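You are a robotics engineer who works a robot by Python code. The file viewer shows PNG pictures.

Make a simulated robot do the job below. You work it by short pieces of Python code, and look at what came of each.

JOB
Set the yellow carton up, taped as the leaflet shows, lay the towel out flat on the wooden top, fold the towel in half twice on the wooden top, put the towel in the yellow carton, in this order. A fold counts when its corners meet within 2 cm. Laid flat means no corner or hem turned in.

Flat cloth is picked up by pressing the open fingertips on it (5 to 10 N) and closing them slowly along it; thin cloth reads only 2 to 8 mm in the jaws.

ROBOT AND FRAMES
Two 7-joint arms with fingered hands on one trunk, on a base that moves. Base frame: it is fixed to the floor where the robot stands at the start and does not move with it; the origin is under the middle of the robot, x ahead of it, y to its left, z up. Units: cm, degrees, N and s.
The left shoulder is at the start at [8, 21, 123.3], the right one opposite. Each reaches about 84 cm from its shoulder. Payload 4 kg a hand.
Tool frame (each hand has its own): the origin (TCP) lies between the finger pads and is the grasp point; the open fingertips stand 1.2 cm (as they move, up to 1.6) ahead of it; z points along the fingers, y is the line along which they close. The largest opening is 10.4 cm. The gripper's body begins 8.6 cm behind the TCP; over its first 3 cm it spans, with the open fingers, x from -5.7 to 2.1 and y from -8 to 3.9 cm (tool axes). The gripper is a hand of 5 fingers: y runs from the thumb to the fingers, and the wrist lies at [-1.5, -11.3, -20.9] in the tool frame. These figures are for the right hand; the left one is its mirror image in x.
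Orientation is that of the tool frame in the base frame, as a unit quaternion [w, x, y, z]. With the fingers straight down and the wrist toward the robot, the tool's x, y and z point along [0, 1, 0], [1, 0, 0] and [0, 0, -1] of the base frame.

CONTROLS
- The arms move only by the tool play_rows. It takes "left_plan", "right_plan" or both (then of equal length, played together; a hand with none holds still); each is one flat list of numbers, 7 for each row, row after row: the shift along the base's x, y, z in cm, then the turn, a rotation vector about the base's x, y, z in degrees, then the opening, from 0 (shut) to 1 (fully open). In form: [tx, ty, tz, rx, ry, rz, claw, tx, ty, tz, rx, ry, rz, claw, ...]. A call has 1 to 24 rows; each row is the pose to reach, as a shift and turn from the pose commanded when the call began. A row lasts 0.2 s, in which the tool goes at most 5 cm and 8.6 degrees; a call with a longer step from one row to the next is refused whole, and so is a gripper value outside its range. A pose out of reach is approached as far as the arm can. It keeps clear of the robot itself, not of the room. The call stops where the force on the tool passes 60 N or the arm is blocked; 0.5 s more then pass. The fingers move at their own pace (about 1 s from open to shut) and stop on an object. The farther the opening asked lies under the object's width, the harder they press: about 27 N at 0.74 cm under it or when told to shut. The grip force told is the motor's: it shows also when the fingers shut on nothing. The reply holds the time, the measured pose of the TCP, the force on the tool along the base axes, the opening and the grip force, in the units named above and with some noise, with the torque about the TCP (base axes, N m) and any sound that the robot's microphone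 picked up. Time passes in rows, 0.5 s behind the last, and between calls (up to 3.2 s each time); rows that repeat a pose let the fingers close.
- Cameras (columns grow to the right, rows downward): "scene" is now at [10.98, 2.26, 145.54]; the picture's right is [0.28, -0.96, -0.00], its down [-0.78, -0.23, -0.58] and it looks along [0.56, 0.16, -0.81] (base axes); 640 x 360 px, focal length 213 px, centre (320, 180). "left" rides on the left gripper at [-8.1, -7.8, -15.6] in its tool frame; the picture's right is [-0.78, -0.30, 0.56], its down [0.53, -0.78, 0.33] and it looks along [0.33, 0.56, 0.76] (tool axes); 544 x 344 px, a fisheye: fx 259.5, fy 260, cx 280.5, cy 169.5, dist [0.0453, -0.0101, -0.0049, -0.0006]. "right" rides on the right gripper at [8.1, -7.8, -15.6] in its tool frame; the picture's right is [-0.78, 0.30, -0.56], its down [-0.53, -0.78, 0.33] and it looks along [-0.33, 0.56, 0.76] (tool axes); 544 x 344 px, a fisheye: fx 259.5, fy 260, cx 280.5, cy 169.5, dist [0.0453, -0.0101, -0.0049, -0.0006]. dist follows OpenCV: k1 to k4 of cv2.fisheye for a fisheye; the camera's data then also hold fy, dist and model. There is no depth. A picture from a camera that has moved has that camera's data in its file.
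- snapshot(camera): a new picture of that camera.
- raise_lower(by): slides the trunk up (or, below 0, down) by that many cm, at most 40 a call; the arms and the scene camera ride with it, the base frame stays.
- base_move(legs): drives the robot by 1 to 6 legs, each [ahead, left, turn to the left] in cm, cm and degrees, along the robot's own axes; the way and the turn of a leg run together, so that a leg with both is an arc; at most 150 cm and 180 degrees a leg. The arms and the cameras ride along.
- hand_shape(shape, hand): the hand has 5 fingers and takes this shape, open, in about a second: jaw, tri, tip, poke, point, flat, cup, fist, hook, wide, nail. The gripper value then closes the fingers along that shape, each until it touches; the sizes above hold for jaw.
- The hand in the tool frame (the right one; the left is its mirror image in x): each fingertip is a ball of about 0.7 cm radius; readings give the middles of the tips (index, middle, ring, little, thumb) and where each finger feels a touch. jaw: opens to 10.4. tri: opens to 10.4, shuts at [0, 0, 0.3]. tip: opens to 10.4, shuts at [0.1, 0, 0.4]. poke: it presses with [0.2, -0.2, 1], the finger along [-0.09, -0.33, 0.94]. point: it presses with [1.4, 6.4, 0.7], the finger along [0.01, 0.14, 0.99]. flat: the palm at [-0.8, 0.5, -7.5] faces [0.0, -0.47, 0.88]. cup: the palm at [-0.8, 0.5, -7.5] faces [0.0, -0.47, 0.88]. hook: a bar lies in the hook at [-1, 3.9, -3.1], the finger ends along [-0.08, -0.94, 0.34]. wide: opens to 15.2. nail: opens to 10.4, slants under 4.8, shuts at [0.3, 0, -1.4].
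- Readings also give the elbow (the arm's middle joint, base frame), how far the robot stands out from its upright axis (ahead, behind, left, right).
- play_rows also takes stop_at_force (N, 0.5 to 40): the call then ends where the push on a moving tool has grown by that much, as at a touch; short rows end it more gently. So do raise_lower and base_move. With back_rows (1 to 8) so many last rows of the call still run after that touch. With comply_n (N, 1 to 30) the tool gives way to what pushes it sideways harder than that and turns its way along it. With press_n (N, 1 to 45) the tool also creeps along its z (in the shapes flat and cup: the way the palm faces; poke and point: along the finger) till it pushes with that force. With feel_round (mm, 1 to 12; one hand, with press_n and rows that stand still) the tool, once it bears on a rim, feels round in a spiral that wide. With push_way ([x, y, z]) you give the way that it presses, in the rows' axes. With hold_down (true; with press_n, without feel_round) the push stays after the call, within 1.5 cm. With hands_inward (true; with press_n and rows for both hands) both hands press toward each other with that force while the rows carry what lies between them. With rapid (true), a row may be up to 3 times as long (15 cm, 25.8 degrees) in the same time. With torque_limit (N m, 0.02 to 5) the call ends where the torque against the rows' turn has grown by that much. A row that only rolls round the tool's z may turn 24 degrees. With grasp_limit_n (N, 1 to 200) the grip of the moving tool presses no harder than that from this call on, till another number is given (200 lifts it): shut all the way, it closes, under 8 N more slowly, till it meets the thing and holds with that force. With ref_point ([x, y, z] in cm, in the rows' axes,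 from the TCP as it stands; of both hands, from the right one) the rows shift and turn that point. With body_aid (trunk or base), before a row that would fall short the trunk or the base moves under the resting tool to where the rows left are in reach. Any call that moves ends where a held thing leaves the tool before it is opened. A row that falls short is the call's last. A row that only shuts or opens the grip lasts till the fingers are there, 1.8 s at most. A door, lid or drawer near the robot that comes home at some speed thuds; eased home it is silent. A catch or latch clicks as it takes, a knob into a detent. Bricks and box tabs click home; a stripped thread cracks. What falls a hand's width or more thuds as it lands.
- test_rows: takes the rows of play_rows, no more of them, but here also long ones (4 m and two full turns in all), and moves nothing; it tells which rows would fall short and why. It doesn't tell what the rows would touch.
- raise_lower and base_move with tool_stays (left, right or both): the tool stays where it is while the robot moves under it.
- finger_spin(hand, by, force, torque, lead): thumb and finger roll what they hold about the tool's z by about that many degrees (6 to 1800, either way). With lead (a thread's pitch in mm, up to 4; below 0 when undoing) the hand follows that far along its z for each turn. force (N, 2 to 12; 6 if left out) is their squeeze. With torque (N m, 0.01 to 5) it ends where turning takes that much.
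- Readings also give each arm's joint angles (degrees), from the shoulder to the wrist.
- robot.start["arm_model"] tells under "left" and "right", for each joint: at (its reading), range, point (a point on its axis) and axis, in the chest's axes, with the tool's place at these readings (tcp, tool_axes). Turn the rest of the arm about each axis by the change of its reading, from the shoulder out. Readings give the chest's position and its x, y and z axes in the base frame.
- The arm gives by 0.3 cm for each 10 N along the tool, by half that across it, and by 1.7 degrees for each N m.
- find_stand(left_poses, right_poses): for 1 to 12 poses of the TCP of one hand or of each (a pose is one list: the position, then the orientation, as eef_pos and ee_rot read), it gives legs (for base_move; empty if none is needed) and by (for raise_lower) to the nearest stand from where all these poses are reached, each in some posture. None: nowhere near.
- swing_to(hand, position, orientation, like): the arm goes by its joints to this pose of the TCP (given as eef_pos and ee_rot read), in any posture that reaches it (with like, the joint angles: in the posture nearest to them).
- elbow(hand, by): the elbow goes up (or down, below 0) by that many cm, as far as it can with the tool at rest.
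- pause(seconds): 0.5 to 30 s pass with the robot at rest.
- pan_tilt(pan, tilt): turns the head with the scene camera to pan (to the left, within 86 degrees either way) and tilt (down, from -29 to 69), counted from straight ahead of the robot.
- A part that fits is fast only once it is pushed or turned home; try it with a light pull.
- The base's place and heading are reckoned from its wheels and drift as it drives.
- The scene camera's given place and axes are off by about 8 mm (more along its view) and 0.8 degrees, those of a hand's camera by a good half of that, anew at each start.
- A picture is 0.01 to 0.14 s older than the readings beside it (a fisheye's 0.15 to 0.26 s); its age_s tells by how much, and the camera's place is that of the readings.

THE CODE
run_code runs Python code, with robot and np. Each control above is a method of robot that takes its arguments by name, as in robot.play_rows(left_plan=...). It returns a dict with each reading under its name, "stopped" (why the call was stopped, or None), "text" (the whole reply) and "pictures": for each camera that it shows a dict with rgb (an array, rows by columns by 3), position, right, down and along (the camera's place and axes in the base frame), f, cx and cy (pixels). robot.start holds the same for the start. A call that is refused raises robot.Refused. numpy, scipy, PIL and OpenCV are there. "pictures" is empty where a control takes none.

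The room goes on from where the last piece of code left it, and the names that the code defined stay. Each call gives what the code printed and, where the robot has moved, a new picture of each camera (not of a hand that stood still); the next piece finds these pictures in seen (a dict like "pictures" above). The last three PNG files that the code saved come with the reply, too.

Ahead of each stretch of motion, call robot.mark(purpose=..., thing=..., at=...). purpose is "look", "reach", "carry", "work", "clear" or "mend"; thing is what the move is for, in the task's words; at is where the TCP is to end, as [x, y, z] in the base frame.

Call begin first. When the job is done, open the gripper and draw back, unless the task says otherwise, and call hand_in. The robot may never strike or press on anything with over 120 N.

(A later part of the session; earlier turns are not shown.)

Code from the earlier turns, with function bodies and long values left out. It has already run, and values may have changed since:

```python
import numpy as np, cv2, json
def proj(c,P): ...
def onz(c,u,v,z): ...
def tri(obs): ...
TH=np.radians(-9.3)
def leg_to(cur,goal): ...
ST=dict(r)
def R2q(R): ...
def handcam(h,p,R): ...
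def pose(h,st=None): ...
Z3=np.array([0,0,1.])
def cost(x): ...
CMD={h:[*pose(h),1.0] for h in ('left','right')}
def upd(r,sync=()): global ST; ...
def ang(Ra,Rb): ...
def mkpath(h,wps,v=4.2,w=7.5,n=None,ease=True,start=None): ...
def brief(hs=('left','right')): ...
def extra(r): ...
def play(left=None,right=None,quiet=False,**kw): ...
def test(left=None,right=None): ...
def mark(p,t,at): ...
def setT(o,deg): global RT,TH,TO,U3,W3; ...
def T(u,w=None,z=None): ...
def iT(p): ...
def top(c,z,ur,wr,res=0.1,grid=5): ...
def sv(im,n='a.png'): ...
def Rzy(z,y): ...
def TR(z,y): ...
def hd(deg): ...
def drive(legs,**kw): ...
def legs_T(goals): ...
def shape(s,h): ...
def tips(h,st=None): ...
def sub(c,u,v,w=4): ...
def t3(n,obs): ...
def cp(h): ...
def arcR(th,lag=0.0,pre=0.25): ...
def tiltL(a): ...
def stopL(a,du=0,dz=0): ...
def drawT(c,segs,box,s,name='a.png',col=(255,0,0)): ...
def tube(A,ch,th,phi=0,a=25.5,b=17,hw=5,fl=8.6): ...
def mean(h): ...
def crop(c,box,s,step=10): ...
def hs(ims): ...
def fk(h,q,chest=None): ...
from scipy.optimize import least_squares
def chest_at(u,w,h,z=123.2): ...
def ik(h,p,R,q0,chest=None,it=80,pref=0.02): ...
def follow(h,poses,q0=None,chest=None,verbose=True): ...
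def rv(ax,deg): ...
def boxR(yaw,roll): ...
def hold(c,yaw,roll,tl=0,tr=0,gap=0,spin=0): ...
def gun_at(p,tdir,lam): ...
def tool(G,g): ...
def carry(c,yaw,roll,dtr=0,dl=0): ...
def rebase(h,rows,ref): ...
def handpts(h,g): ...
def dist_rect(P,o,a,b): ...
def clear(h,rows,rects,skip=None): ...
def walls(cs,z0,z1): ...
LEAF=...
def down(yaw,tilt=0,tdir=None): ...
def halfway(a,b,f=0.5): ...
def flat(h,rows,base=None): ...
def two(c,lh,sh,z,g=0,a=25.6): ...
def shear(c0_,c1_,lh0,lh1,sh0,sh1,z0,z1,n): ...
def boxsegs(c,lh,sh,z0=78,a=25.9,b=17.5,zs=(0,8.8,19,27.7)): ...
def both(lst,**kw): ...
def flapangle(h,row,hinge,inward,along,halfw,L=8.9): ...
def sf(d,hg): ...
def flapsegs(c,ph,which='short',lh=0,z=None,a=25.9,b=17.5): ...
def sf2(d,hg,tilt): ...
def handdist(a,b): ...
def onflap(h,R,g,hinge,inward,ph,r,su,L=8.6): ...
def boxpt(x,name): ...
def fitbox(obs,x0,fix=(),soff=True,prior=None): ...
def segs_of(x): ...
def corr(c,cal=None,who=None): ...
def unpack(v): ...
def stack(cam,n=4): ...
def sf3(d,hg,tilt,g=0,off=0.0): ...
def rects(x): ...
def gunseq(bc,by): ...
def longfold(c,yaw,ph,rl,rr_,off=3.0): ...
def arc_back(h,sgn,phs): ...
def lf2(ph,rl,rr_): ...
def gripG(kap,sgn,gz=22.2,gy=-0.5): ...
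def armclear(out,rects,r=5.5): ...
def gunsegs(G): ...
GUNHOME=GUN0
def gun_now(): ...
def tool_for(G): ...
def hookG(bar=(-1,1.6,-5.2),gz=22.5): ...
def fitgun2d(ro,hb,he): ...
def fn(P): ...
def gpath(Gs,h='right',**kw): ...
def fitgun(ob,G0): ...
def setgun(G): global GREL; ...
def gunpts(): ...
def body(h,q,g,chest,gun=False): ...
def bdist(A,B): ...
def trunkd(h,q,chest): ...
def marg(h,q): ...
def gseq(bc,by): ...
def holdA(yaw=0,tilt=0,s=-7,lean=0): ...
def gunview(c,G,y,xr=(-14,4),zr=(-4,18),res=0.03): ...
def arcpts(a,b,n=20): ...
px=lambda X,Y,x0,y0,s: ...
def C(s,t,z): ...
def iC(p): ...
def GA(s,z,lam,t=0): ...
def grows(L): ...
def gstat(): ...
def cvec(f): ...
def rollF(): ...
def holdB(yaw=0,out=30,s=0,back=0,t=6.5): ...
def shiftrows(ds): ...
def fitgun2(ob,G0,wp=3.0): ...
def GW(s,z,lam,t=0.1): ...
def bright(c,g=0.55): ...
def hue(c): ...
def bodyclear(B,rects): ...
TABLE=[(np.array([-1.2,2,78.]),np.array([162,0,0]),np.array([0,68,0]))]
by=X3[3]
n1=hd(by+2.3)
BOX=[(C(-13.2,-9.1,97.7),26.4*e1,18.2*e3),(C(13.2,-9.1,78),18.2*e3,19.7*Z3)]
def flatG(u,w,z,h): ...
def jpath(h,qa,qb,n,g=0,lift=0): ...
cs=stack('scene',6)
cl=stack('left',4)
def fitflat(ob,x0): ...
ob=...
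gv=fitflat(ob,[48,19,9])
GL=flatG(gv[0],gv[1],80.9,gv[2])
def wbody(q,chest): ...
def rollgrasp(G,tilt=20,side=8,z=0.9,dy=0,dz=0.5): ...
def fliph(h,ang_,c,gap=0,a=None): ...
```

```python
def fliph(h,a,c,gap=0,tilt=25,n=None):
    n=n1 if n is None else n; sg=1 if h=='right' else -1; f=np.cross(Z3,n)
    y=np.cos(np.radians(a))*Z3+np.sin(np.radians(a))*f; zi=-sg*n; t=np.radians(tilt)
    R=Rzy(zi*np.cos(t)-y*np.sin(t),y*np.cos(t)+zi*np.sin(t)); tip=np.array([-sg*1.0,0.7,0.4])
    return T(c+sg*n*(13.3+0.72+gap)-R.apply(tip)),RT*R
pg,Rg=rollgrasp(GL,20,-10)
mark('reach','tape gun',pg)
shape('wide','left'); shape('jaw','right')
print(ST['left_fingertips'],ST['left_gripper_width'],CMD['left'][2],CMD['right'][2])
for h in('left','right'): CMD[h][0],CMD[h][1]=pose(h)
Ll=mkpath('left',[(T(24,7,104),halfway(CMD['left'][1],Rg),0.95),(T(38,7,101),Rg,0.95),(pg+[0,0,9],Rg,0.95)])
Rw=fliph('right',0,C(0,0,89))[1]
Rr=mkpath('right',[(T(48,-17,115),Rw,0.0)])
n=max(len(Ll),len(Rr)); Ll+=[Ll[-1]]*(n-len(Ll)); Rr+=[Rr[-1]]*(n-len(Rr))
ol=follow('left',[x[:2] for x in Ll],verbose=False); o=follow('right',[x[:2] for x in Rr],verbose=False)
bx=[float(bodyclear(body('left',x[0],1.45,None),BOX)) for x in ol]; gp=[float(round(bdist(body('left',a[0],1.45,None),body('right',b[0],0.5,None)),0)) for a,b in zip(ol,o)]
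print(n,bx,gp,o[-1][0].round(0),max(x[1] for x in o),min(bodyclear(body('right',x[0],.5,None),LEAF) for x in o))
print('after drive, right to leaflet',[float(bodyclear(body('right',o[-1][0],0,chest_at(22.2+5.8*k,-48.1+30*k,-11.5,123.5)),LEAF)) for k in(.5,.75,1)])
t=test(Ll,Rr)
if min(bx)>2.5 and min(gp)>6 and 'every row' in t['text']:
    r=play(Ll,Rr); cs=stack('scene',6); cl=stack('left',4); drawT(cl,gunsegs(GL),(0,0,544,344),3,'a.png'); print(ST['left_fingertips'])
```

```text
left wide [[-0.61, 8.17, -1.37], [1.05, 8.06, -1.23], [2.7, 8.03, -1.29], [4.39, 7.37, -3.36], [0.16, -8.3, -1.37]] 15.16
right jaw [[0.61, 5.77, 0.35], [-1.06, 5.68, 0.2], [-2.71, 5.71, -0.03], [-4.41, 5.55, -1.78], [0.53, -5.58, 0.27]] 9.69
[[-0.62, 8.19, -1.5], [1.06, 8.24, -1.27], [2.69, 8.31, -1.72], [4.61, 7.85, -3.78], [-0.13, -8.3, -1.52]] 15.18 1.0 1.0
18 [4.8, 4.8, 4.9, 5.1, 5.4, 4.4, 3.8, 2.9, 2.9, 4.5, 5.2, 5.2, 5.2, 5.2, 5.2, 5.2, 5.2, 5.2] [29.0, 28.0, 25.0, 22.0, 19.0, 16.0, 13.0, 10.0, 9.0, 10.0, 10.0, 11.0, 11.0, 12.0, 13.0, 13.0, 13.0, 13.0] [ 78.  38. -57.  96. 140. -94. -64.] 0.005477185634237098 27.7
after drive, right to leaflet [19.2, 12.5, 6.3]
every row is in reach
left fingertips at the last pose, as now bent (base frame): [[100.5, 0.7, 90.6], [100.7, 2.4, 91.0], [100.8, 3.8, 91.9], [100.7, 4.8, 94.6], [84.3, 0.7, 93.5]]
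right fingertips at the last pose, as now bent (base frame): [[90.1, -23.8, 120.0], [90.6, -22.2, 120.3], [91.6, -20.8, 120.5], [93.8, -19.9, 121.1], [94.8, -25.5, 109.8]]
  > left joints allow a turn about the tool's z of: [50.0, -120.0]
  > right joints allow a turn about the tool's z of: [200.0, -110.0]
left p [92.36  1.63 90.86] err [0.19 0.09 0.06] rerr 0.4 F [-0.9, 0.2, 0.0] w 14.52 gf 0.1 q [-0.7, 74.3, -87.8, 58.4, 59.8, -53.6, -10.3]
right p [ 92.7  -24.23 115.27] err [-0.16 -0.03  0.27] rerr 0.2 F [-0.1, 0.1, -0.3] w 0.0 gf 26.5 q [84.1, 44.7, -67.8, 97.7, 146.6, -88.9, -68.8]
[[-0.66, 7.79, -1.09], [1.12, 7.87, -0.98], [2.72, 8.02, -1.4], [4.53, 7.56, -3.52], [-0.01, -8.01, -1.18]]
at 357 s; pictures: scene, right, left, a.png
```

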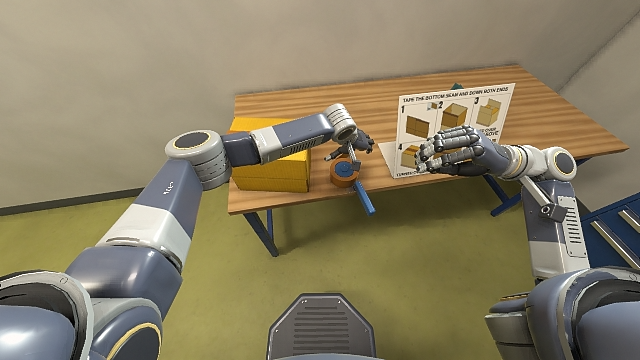

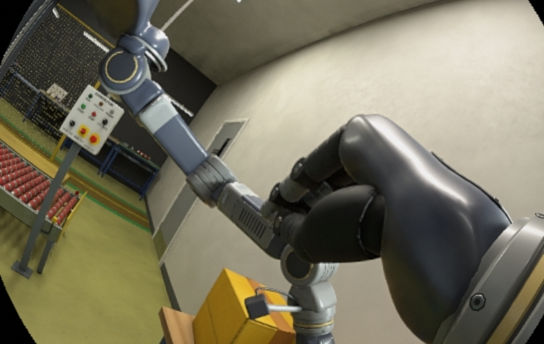

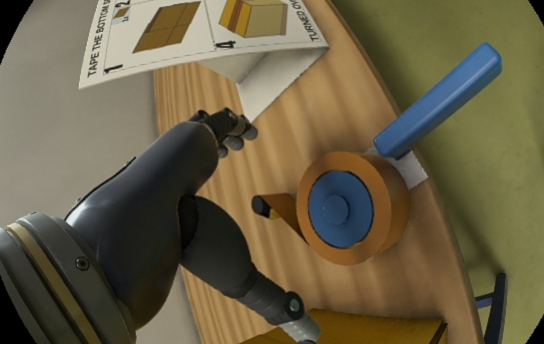

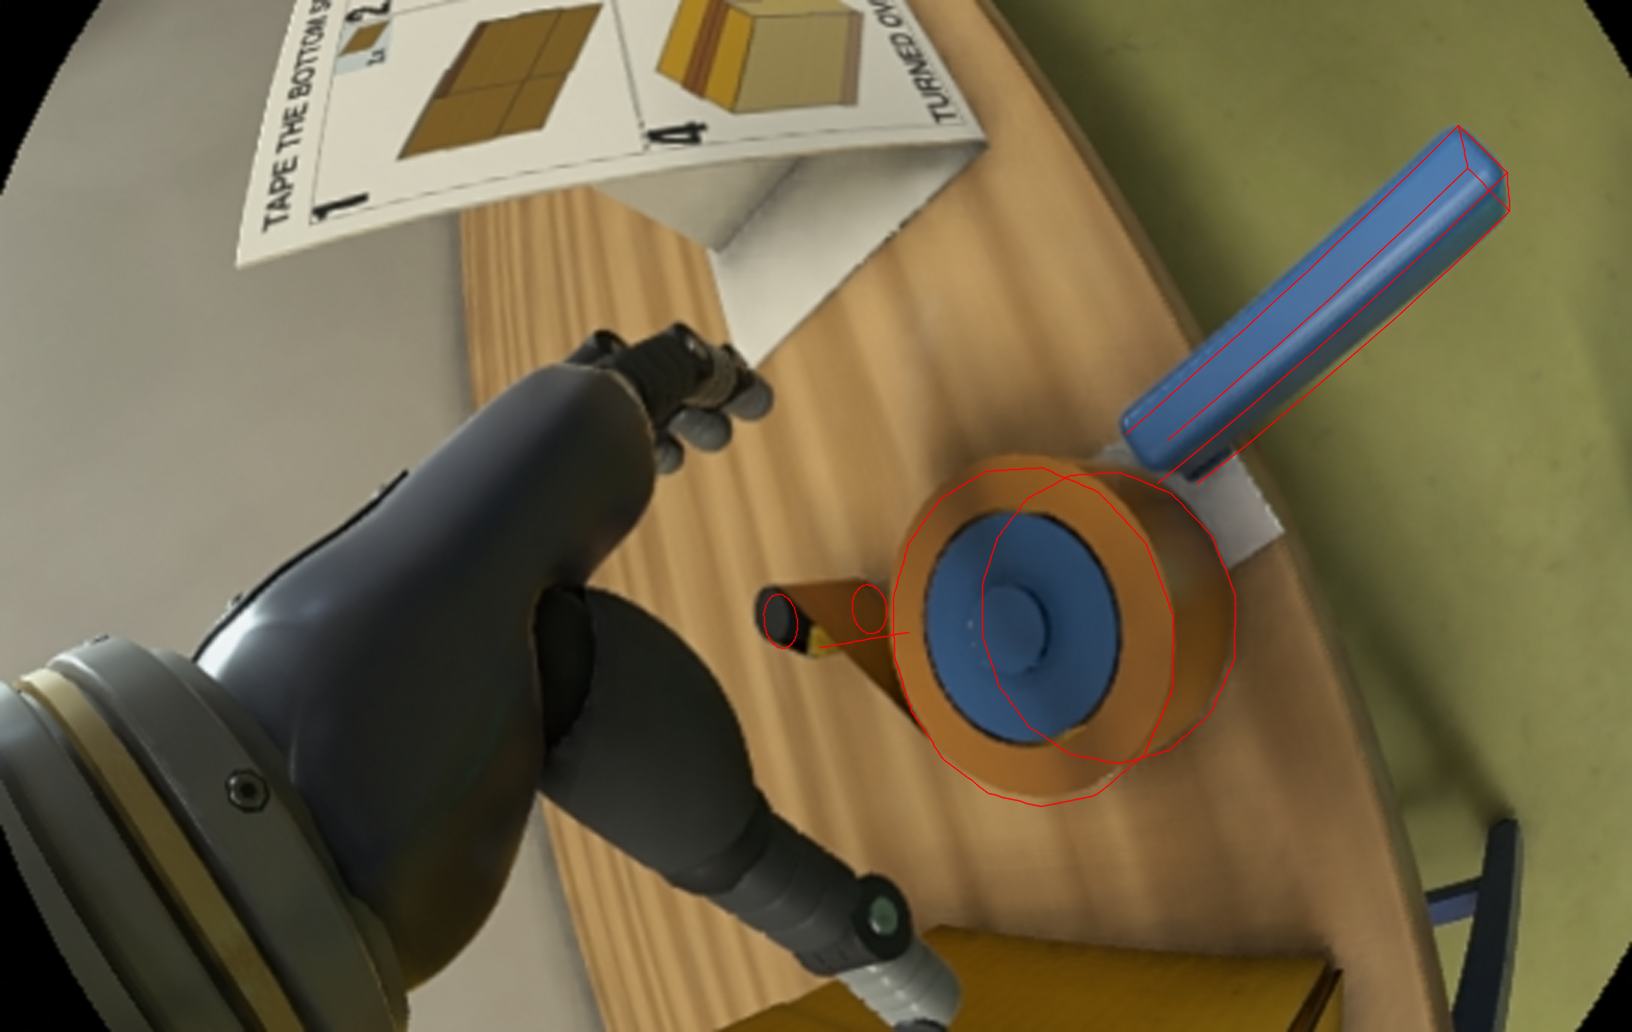

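```python
pg=rollgrasp(GL,20,-10,z=0.3)[0]+RT.apply([0.3,0,0])
rows=mkpath('left',[(pg,Rg,0.92)],v=3)
ol=follow('left',[x[:2] for x in rows],verbose=False); print([float(bodyclear(body('left',x[0],1.4,None),BOX)) for x in ol])
r=play(rows,None,quiet=True)
r=play([(pg,Rg,0.74),(pg,Rg,0.5),(pg,Rg,0.5)],None,grasp_limit_n=26); print(ST['left_fingertips'],ST['left_touch'])
cl=stack('left',4); drawT(cl,gunsegs(GL),(0,0,544,344),3,'a.png')
```

```text
[5.5, 5.5, 5.6, 4.4, 3.7]
  > left joints allow a turn about the tool's z of: [40.0, -100.0]
  > left_mean force: [-0.78, -0.2, 0.35]
  > left_touch: [[-0.57, 5.62, 0.24], [0.96, 5.71, 0.22], -, -, [-0.01, -5.23, -0.84]]
  > right_mean force: [-0.13, 0.02, -0.05]
  > left joints allow a turn about the tool's z of: [40.0, -100.0]
left p [92.55  1.38 81.16] err [ 0.08 -0.1  -0.04] rerr 0.5 F [-1.5, -0.3, 1.9] w 11.19 gf 26.3 q [-5.1, 65.3, -90.3, 47.5, 56.0, -42.5, -11.8]
[[-0.61, 5.99, 0.09], [1.11, 6.12, 0.18], [2.8, 5.76, 0.03], [4.28, 5.59, -1.87], [-0.09, -5.59, 0.1]] [[-0.57, 5.62, 0.24], [0.96, 5.71, 0.22], None, None, [-0.01, -5.23, -0.84]]
at 360 s; pictures: scene, left, a.png
```

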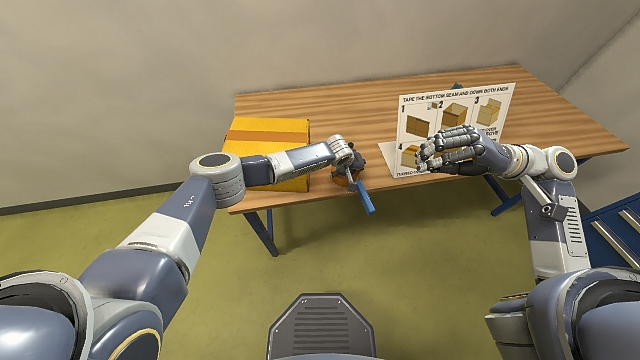

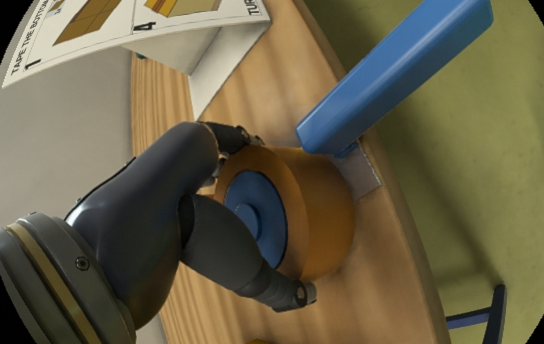

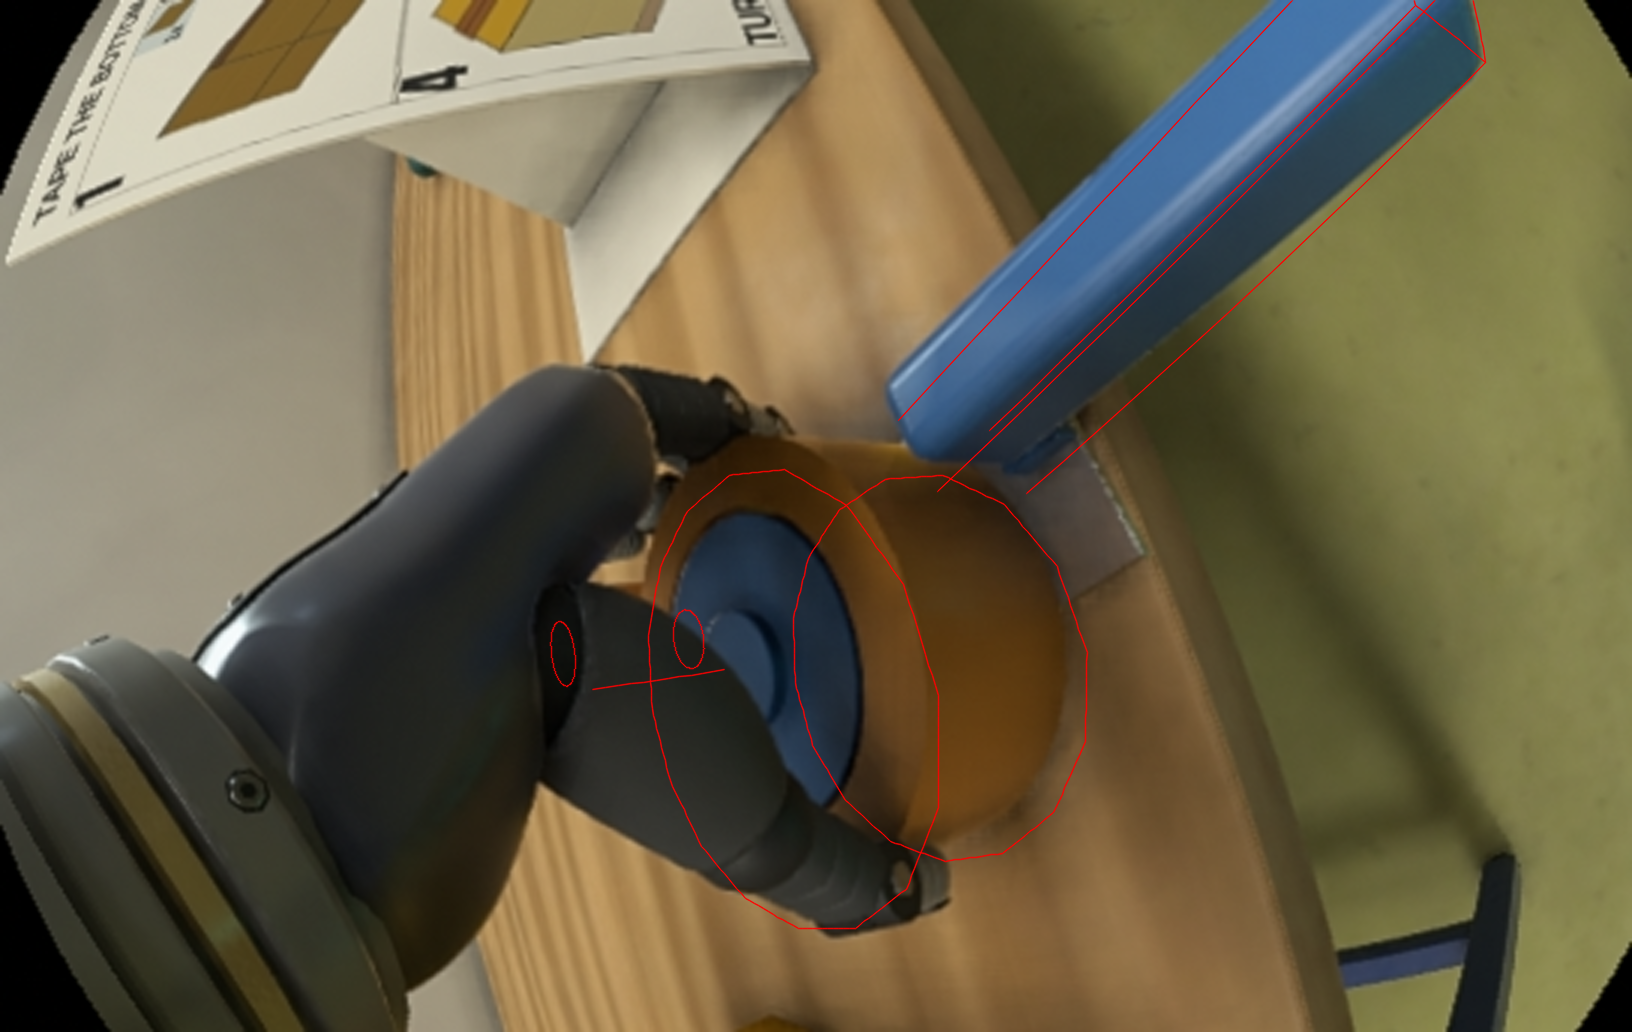

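```python
import inspect
brief()
```

```text
left p [92.55  1.38 81.16] err [ 0.08 -0.1  -0.04] rerr 0.5 F [-1.5, -0.3, 1.9] w 11.19 gf 26.3 q [-5.1, 65.3, -90.3, 47.5, 56.0, -42.5, -11.8]
right p [ 92.71 -24.25 115.27] err [-0.15 -0.05  0.27] rerr 0.2 F [-0.4, 0.8, -0.1] w 0.0 gf 27.0 q [84.0, 44.9, -67.6, 97.7, 146.8, -88.8, -68.7]
at 360 s; pictures: none, as the robot has not moved
```

```python
cs=stack('scene',3); cl=stack('left',2); cr=stack('right',2)
sv(cv2.resize(cs['rgb'],None,fx=2.5,fy=2.5,interpolation=cv2.INTER_CUBIC),'a.png')
sv(np.hstack([cv2.resize(cl['rgb'],None,fx=1.7,fy=1.7),cv2.resize(cr['rgb'],None,fx=1.7,fy=1.7)]),'b.png')
print(GUNHOME, GL, BOX, TABLE, LEAF)
print(ST.keys())
print(ST['robot x, y, heading'], iT([*ST['robot x, y, heading'][:2],0]))
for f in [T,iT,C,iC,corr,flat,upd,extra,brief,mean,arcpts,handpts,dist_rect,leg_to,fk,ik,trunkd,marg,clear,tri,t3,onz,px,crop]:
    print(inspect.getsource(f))
```

```text
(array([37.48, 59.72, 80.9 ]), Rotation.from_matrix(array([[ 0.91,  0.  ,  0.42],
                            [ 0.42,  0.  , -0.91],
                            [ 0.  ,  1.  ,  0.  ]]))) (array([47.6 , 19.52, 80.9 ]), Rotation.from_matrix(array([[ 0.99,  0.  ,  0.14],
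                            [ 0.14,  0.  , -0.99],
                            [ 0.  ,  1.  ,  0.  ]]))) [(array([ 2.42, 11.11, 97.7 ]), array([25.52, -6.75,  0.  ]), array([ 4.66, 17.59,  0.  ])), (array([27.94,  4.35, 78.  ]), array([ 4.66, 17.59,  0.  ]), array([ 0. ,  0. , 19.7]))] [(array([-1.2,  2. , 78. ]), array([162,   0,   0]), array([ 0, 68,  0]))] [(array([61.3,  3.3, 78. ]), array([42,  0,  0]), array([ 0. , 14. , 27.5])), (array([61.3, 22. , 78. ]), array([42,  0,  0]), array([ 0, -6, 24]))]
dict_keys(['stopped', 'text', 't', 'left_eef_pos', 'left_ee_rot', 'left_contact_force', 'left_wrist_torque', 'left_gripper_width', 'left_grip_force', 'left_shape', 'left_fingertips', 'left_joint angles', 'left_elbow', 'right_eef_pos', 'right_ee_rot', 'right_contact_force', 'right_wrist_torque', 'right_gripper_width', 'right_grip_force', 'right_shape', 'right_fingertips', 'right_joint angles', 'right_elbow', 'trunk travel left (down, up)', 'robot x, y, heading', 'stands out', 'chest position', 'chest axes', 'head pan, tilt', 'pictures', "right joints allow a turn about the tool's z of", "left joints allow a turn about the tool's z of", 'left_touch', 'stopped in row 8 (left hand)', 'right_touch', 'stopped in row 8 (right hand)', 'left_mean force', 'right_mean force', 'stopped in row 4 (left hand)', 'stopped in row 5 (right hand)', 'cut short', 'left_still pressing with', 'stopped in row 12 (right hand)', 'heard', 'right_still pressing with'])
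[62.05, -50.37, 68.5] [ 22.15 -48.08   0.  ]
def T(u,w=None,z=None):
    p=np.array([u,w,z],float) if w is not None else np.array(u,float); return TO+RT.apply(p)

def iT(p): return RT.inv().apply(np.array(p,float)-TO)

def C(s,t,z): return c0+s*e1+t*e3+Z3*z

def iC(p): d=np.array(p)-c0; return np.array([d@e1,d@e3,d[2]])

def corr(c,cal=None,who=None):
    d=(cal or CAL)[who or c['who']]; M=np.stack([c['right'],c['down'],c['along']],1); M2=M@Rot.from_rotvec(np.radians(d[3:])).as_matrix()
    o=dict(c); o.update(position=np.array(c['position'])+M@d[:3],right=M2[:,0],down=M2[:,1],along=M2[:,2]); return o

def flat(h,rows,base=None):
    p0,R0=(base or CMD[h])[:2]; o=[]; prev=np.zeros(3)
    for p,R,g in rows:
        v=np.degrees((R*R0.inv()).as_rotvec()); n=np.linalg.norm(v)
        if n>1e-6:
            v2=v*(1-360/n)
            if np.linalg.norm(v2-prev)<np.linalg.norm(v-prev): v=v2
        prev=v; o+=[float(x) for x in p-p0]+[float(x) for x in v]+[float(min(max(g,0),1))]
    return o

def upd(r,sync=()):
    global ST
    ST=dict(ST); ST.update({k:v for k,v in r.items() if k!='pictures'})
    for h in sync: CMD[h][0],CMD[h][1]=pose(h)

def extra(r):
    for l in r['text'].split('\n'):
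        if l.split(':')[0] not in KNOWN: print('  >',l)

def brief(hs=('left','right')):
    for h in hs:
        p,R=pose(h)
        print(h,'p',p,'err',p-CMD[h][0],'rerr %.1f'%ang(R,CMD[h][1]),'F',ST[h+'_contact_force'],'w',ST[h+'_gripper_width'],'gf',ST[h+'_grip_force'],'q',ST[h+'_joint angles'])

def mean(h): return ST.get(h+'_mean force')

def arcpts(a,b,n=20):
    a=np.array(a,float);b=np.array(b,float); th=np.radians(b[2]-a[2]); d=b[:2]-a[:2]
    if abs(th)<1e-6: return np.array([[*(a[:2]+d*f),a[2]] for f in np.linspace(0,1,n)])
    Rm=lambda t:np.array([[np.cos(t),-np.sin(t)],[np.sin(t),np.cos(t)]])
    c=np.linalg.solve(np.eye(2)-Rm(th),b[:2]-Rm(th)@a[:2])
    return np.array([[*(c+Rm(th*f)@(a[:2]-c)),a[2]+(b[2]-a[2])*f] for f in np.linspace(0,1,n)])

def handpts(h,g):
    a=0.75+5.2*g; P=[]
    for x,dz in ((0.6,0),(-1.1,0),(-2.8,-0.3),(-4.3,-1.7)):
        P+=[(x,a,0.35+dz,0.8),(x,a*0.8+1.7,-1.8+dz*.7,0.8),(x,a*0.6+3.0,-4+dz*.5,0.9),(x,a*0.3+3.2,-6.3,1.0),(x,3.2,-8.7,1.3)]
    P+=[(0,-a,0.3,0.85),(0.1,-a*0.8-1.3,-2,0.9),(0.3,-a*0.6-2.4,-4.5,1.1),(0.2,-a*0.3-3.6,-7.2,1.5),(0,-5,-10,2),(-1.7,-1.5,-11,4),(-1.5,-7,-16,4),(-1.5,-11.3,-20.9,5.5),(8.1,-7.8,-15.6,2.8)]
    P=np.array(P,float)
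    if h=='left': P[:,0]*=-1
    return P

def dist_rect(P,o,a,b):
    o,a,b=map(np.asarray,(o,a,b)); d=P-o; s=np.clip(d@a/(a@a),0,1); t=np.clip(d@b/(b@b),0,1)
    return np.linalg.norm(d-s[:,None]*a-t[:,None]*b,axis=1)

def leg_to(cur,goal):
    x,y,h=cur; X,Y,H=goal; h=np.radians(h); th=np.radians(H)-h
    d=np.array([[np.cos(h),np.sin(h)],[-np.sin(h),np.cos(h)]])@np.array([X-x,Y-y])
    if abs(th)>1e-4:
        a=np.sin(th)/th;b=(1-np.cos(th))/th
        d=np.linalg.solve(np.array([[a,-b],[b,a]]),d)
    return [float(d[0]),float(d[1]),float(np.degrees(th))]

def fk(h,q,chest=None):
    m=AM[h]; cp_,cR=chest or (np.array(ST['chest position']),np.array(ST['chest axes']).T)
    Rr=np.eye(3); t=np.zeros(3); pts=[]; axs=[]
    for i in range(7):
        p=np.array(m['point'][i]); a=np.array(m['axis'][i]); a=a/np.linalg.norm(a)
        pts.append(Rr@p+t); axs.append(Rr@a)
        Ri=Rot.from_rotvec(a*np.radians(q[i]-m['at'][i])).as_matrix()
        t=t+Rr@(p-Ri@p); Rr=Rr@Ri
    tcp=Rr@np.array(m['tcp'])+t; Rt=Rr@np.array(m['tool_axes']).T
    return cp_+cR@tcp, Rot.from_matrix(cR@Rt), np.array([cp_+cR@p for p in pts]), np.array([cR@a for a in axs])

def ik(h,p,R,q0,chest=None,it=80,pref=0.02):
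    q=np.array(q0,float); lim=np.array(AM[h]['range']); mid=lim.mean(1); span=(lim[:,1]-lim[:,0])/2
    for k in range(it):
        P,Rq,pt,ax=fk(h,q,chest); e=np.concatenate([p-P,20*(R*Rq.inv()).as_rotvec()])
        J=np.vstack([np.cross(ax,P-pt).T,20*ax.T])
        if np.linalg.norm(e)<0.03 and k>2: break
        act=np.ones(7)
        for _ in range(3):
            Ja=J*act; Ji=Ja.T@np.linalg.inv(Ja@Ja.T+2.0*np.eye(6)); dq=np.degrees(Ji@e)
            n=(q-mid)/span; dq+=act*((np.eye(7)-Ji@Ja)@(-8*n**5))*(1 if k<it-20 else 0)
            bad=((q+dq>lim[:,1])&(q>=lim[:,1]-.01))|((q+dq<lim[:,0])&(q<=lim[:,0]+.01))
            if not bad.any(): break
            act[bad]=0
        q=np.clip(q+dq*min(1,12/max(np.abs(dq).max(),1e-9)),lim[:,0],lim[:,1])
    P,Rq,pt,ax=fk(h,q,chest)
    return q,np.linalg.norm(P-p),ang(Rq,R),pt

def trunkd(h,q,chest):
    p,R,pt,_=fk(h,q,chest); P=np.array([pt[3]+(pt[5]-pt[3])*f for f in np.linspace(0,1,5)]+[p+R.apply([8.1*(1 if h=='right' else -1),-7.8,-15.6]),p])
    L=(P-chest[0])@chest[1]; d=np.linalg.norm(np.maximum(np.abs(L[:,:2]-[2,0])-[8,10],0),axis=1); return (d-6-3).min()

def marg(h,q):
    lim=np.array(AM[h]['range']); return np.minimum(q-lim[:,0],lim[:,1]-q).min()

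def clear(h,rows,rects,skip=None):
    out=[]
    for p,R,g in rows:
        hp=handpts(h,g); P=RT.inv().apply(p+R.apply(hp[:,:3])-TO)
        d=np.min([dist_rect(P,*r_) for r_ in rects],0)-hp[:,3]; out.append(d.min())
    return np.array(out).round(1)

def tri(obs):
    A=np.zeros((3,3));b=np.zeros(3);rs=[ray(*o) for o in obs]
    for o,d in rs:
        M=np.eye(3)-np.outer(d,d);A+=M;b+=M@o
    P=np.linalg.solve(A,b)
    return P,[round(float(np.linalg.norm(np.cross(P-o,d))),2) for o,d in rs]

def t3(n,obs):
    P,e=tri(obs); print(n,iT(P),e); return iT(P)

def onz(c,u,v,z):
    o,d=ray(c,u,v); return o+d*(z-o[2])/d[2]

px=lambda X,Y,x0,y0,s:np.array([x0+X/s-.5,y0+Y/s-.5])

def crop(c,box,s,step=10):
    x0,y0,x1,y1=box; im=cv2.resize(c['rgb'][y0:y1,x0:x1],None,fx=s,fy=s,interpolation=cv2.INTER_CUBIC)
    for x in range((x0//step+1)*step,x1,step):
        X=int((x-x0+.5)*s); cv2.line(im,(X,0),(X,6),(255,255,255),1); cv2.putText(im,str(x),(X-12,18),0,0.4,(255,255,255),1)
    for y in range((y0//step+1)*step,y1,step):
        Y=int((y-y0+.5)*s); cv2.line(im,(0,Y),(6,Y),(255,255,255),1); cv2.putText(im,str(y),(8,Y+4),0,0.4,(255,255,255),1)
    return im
at 360 s; pictures: a.png, b.png
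```

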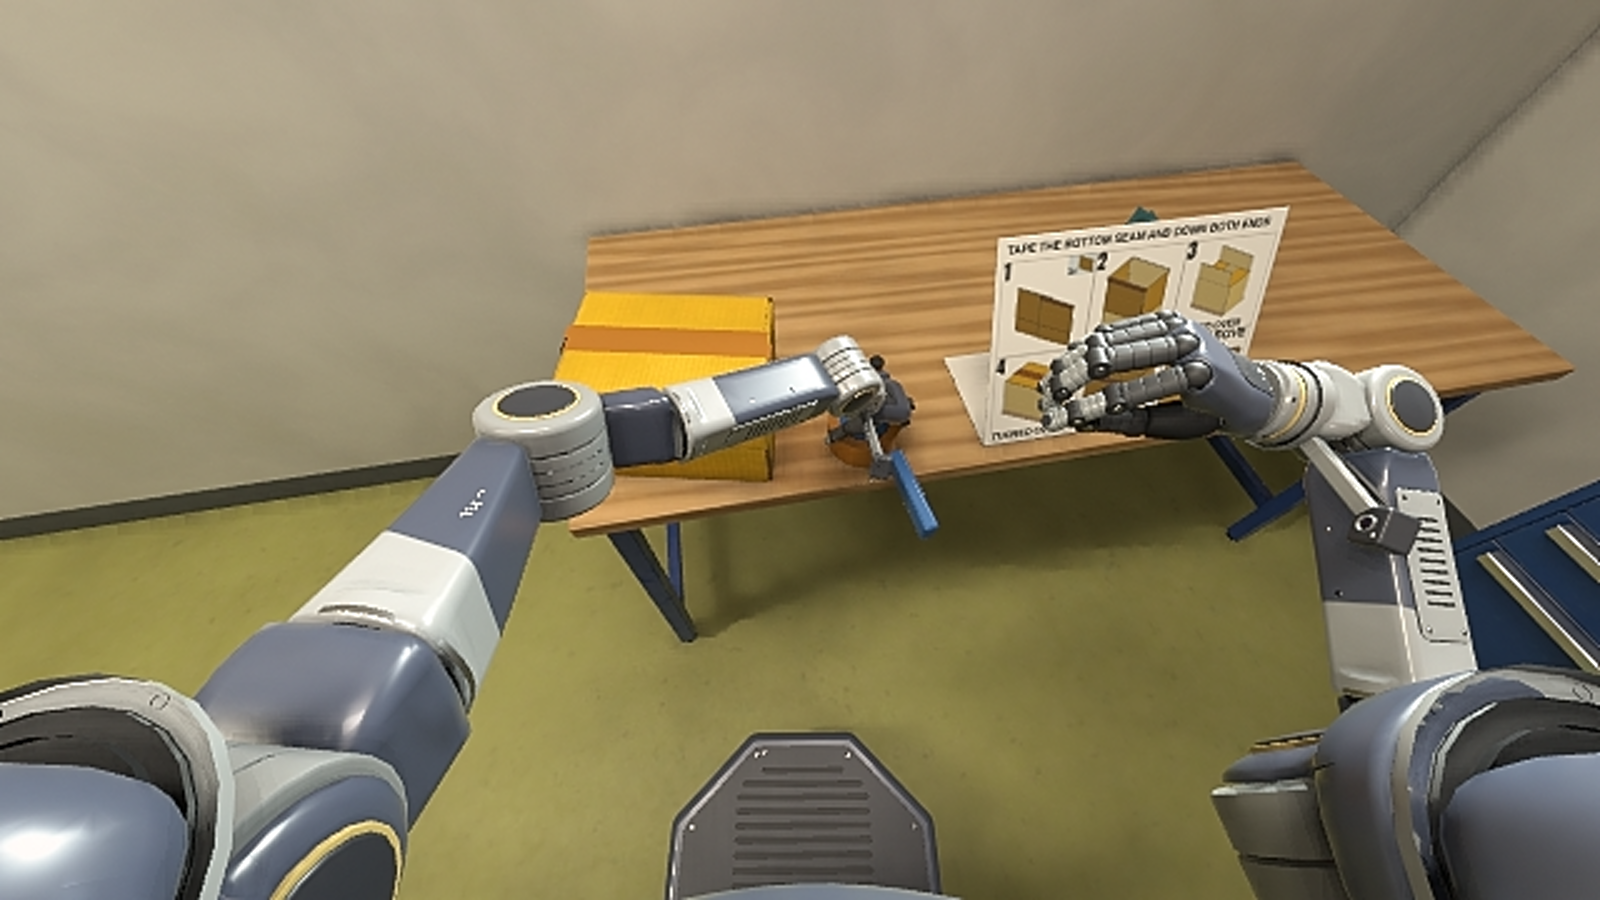

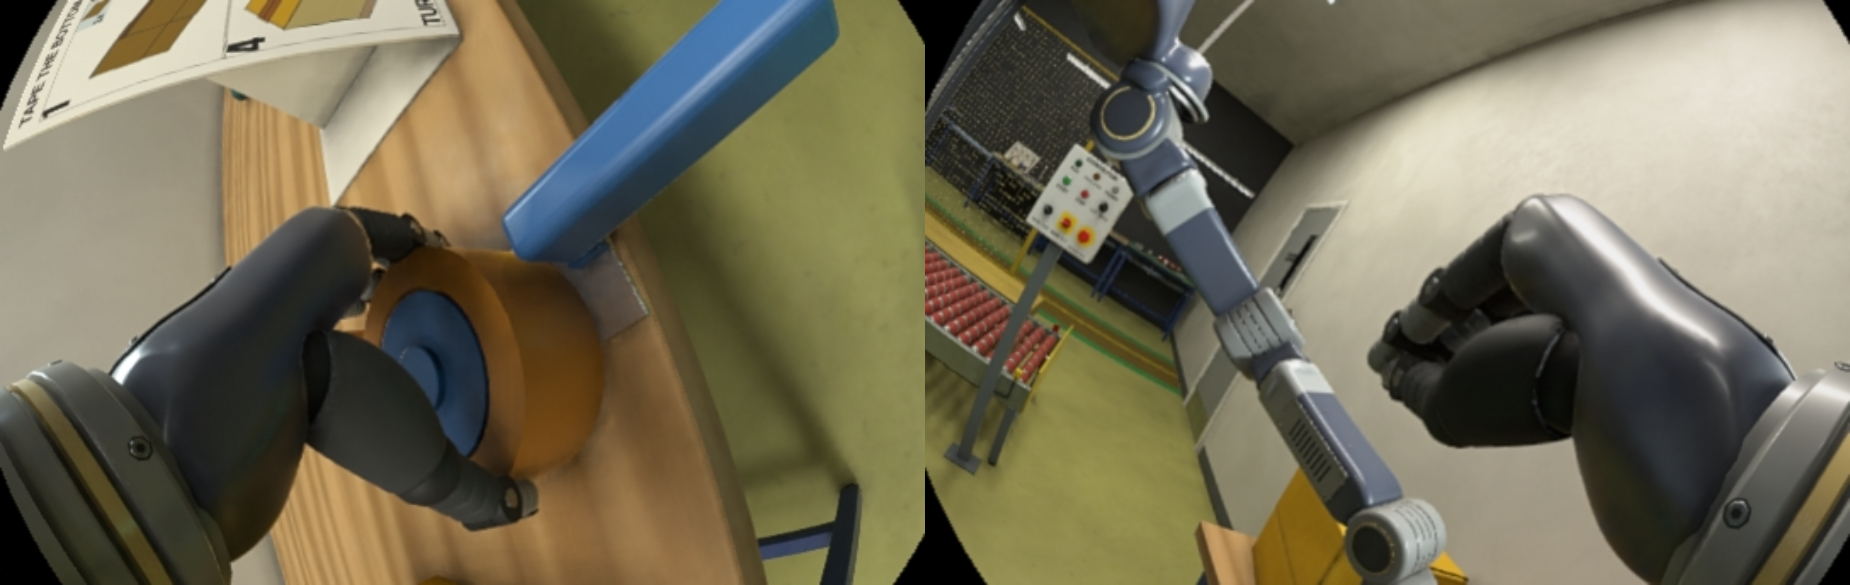

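```python
pH,RH=rollgrasp(GUNHOME,20,-10,z=0.3)
mark('carry','tape gun',pH)
p0,R0,g0=CMD['left']
rows=[(p0+Z3*d,R0,g0) for d in (0.4,1.0,1.8,2.5)]
r=play(left=rows)
print(r['left_wrist_torque'],r.get('left_touch'))
cl=stack('left',2); cs=stack('scene',2)
G1=(GL[0]+[0.6,0,2.5],GL[1])
a=drawT(cl,gunsegs(G1),(0,0,544,344),2,None); b=drawT(cs,gunsegs(G1),(300,110,420,230),5.733,None)
sv(np.hstack([a[:687],b[:687]]),'a.png')
```

```text
> left_touch: [[-0.63, 5.65, 0.26], [0.99, 5.74, 0.24], [2.62, 5.18, 0.01], -, [-0.02, -5.1, -1.18]]
  > left joints allow a turn about the tool's z of: [40.0, -100.0]
left p [92.53  1.55 83.54] err [ 0.06  0.07 -0.16] rerr 0.5 F [-0.9, 0.6, -3.1] w 10.0 gf 25.9 q [-3.9, 67.4, -90.0, 50.5, 56.5, -45.4, -11.2]
[0.06, 0.05, 0.0] [[-0.63, 5.65, 0.26], [0.99, 5.74, 0.24], [2.62, 5.18, 0.01], None, [-0.02, -5.1, -1.18]]
at 362 s; pictures: scene, left, a.png
```

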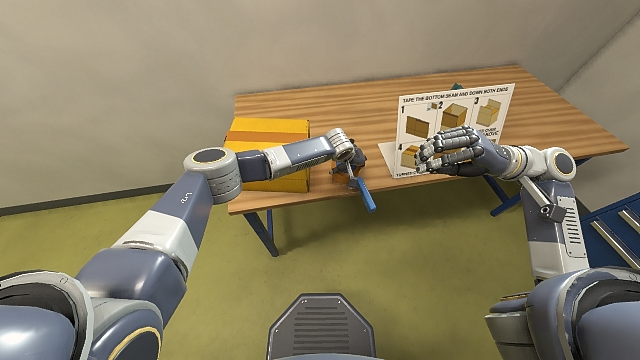

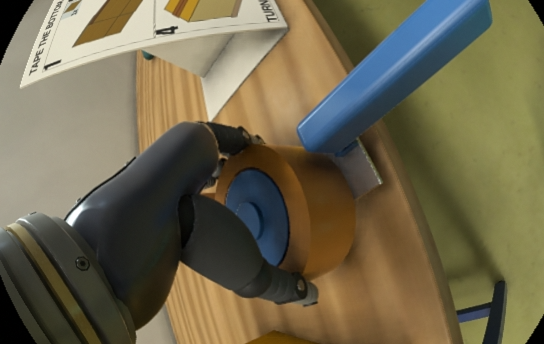

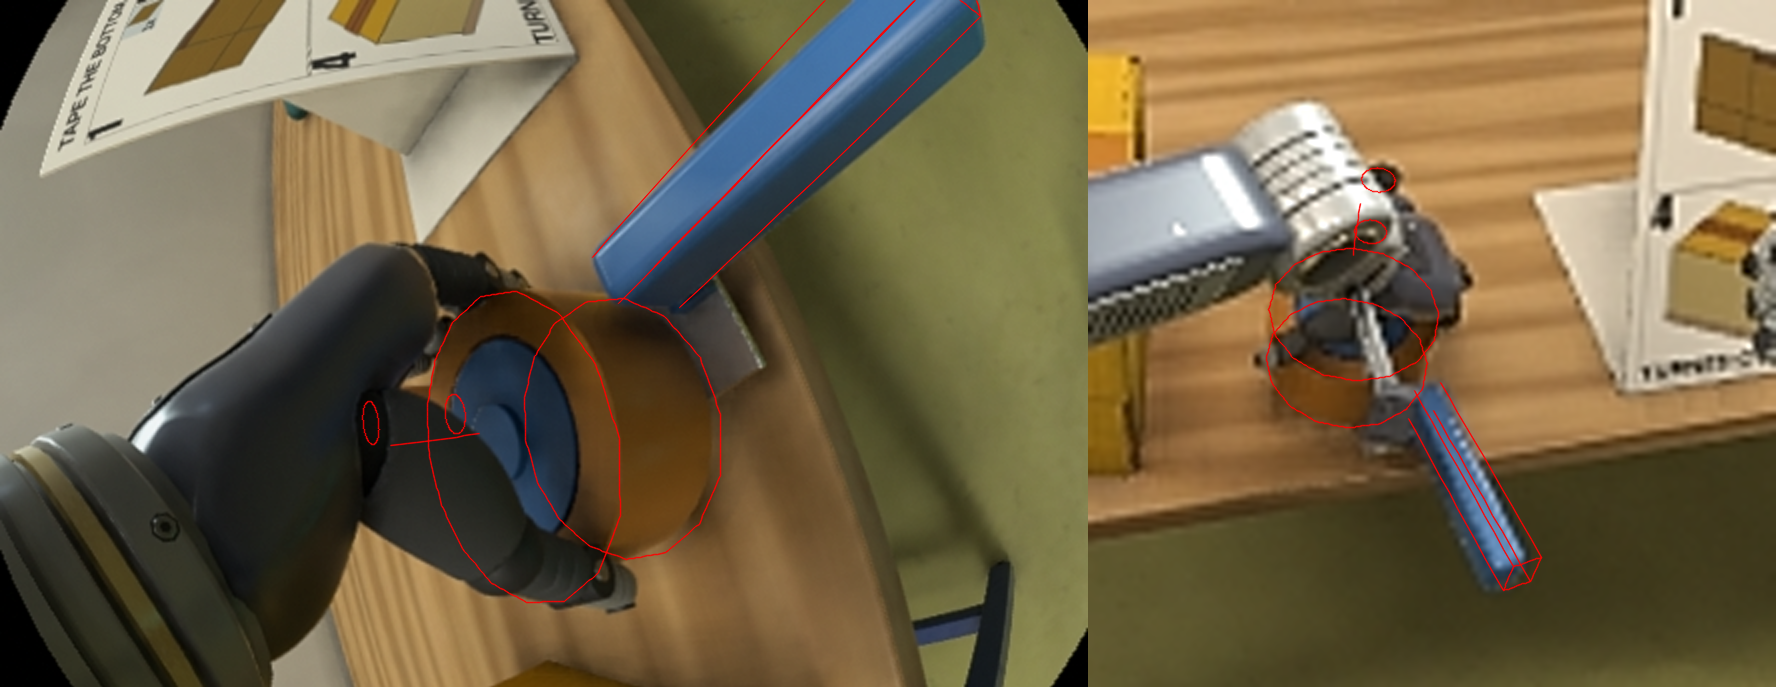

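```python
def cur_uwh():
    x,y,h=ST['robot x, y, heading']; p=iT([x,y,0]); return np.array([p[0],p[1],h-np.degrees(TH)-90])
print(cur_uwh(), ST['chest position'], iT(ST['chest position']))
pl_,Rl_=pose('left')
# gun rel. to left tool
Gw=(T(G1[0]),RT*G1[1]); GRL=(Rl_.inv().apply(Gw[0]-pl_),Rl_.inv()*Gw[1])
def gunB(p,R):
    gp=gunpts(); return np.c_[p+R.apply(GRL[0]+GRL[1].apply(gp[:,:3])),gp[:,3]]
qL=np.array(ST['left_joint angles']); qR=np.array(ST['right_joint angles'])
for goal in [(28,-18,-12),(26,-18,-10),(24,-18,-12)]:
    print(goal)
    for a in arcpts(cur_uwh(),goal,6):
        ch=chest_at(*a,z=ST['chest position'][2])
        p,R,_,_=fk('left',qL,ch); BL=body('left',qL,1.0,ch); BR=body('right',qR,0,ch)
        print(a.round(0),'L box',bodyclear(BL,BOX),'L leaf',bodyclear(BL,LEAF),'gun leaf',bodyclear(gunB(p,R),LEAF),'gun box',bodyclear(gunB(p,R),BOX),'R leaf',bodyclear(BR,LEAF),iT(p).round(0))
    p,R,_,_=fk('left',qL,ch)
    o=follow('left',[(p,R),((p+pH)/2+Z3*2,halfway(R,RH)),(pH+Z3*2,RH),(pH,RH)],qL,ch)
    print([bodyclear(body('left',x[0],1,ch),BOX) for x in o])
```

```text
[ 22.16 -48.08 -11.6 ] [62.63, -49.84, 123.72] [ 22.63 -47.46 123.72]
(28, -18, -12)
[ 22. -48. -12.] L box 6.0 L leaf 10.1 gun leaf 12.1 gun box 8.4 R leaf 33.3 [43.  8. 84.]
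[ 23. -42. -12.] L box 4.6 L leaf 9.4 gun leaf 11.3 gun box 8.0 R leaf 28.0 [44. 13. 84.]
[ 24. -36. -12.] L box 4.5 L leaf 7.6 gun leaf 9.6 gun box 7.7 R leaf 22.7 [46. 19. 84.]
[ 26. -30. -12.] L box 4.3 L leaf 7.8 gun leaf 7.9 gun box 9.2 R leaf 17.4 [47. 25. 84.]
[ 27. -24. -12.] L box 4.3 L leaf 11.3 gun leaf 7.5 gun box 13.0 R leaf 12.1 [48. 31. 84.]
[ 28. -18. -12.] L box 5.8 L leaf 13.6 gun leaf 5.5 gun box 17.5 R leaf 7.2 [49. 37. 84.]
l tcp [49. 37. 84.] err 0.0 0.0 way 0.0 [ -4.  67. -89.  50.  56. -46. -12.] elb [ 15.  21. 112.] wr [ 43.  30. 106.]
l tcp [43. 43. 85.] err 0.0 0.0 way 0.0 [  5.  66. -87.  52.  54. -48. -11.] elb [ 11.  21. 112.] wr [ 37.  34. 106.]
l tcp [36. 48. 83.] err 0.0 0.0 way 0.0 [  9.  65. -84.  46.  54. -46. -14.] elb [  8.  21. 111.] wr [ 32.  39. 105.]
l tcp [36. 48. 81.] err 0.0 0.0 way 0.0 [  8.  63. -84.  43.  54. -43. -15.] elb [  9.  21. 110.] wr [ 32.  39. 103.]
[np.float64(5.7), np.float64(6.5), np.float64(5.6), np.float64(4.2)]
(26, -18, -10)
[ 22. -48. -12.] L box 6.0 L leaf 10.1 gun leaf 12.1 gun box 8.4 R leaf 33.3 [43.  8. 84.]
[ 23. -42. -11.] L box 4.4 L leaf 10.1 gun leaf 12.1 gun box 7.3 R leaf 27.7 [44. 14. 84.]
[ 24. -36. -11.] L box 4.1 L leaf 9.0 gun leaf 10.7 gun box 6.2 R leaf 22.1 [44. 20. 84.]
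[ 25. -30. -11.] L box 3.8 L leaf 10.0 gun leaf 9.8 gun box 7.2 R leaf 16.5 [45. 26. 84.]
[ 25. -24. -10.] L box 3.8 L leaf 13.6 gun leaf 10.1 gun box 10.7 R leaf 10.9 [45. 32. 84.]
[ 26. -18. -10.] L box 5.6 L leaf 17.0 gun leaf 8.7 gun box 15.3 R leaf 6.0 [45. 38. 84.]
l tcp [45. 38. 84.] err 0.0 0.0 way 0.0 [ -4.  67. -89.  50.  56. -46. -12.] elb [ 11.  20. 112.] wr [ 39.  30. 106.]
l tcp [41. 43. 85.] err 0.0 0.0 way 0.0 [  0.  67. -87.  48.  56. -47. -12.] elb [  9.  21. 112.] wr [ 35.  35. 106.]
l tcp [36. 48. 83.] err 0.0 0.0 way 0.0 [  1.  67. -84.  39.  58. -44. -15.] elb [  9.  21. 112.] wr [ 32.  39. 105.]
l tcp [36. 48. 81.] err 0.0 0.0 way 0.0 [ -0.  65. -83.  35.  58. -42. -17.] elb [ 10.  20. 111.] wr [ 32.  39. 103.]
[np.float64(5.4), np.float64(6.5), np.float64(6.0), np.float64(4.7)]
(24, -18, -12)
[ 22. -48. -12.] L box 6.0 L leaf 10.1 gun leaf 12.1 gun box 8.4 R leaf 33.3 [43.  8. 84.]
[ 23. -42. -12.] L box 4.3 L leaf 10.2 gun leaf 12.1 gun box 7.2 R leaf 28.0 [43. 13. 84.]
[ 23. -36. -12.] L box 4.0 L leaf 9.2 gun leaf 11.1 gun box 6.1 R leaf 22.7 [44. 19. 84.]
[ 23. -30. -12.] L box 3.8 L leaf 9.9 gun leaf 10.3 gun box 6.9 R leaf 17.4 [44. 25. 84.]
[ 24. -24. -12.] L box 3.7 L leaf 13.1 gun leaf 10.6 gun box 10.3 R leaf 12.1 [45. 31. 84.]
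[ 24. -18. -12.] L box 5.5 L leaf 17.3 gun leaf 9.4 gun box 14.8 R leaf 7.2 [45. 37. 84.]
l tcp [45. 37. 84.] err 0.0 0.0 way 0.0 [ -4.  67. -89.  50.  56. -46. -12.] elb [ 11.  21. 112.] wr [ 39.  30. 106.]
l tcp [41. 43. 85.] err 0.0 0.0 way 0.0 [  0.  67. -87.  47.  56. -47. -11.] elb [  9.  21. 112.] wr [ 35.  34. 106.]
l tcp [36. 48. 83.] err 0.0 0.0 way 0.0 [  1.  67. -84.  37.  57. -44. -13.] elb [  8.  21. 112.] wr [ 32.  39. 105.]
l tcp [36. 48. 81.] err 0.0 0.0 way 0.0 [ -1.  65. -83.  34.  57. -42. -15.] elb [  9.  21. 111.] wr [ 32.  39. 103.]
[np.float64(5.4), np.float64(6.5), np.float64(6.1), np.float64(4.8)]
at 362 s; pictures: none, as the robot has not moved
```

```python
mark('carry','tape gun',pH)
r=drive(legs_T([(26.5,-18,-11)]))
brief()
cs=stack('scene',3); cl=stack('left',2)
pl_,Rl_=pose('left')
Gn=(iT(pl_+Rl_.apply(GRL[0])),RT.inv()*Rl_*GRL[1]); print(Gn[0],Gn[1].apply([1,0,0]))
tb=[((-1.2,2,78),(160.8,2,78)),((-1.2,2,78),(-1.2,70,78)),((-1.2,70,78),(160.8,70,78))]
bx=[(C(s,-9.1,97.7),C(s,9.1,97.7)) for s in(-13.3,13.3)]+[(C(-13.3,t,97.7),C(13.3,t,97.7)) for t in(-9.1,9.1)]
a=drawT(cs,gunsegs(Gn)+gunsegs(GUNHOME)+tb+bx,(0,0,640,360),3,'a.png')
a=drawT(cl,gunsegs(Gn)+gunsegs(GUNHOME)+tb+bx,(0,0,544,344),2,'b.png')
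```

```text
> left_touch: [[-0.6, 5.7, 0.21], [0.98, 5.77, 0.25], [2.61, 5.25, 0.06], -, [0.03, -5.14, -1.24]]
None [72.03, -21.93, 69.1] [ 27.09 -18.35   0.  ]
left p [101.61  29.99  83.59] err [0. 0. 0.] rerr 0.0 F [0.0, 0.2, -3.2] w 9.99 gf 25.8 q [-3.7, 67.3, -89.8, 50.6, 56.7, -45.2, -11.4]
right p [102.     4.37 115.16] err [0. 0. 0.] rerr 0.0 F [0.9, 0.3, 0.2] w 0.0 gf 27.1 q [84.1, 44.6, -67.8, 97.6, 146.5, -89.0, -68.9]
[52.15 49.14 83.43] [0.99 0.15 0.  ]
at 364 s; pictures: scene, right, left, a.png, b.png
```

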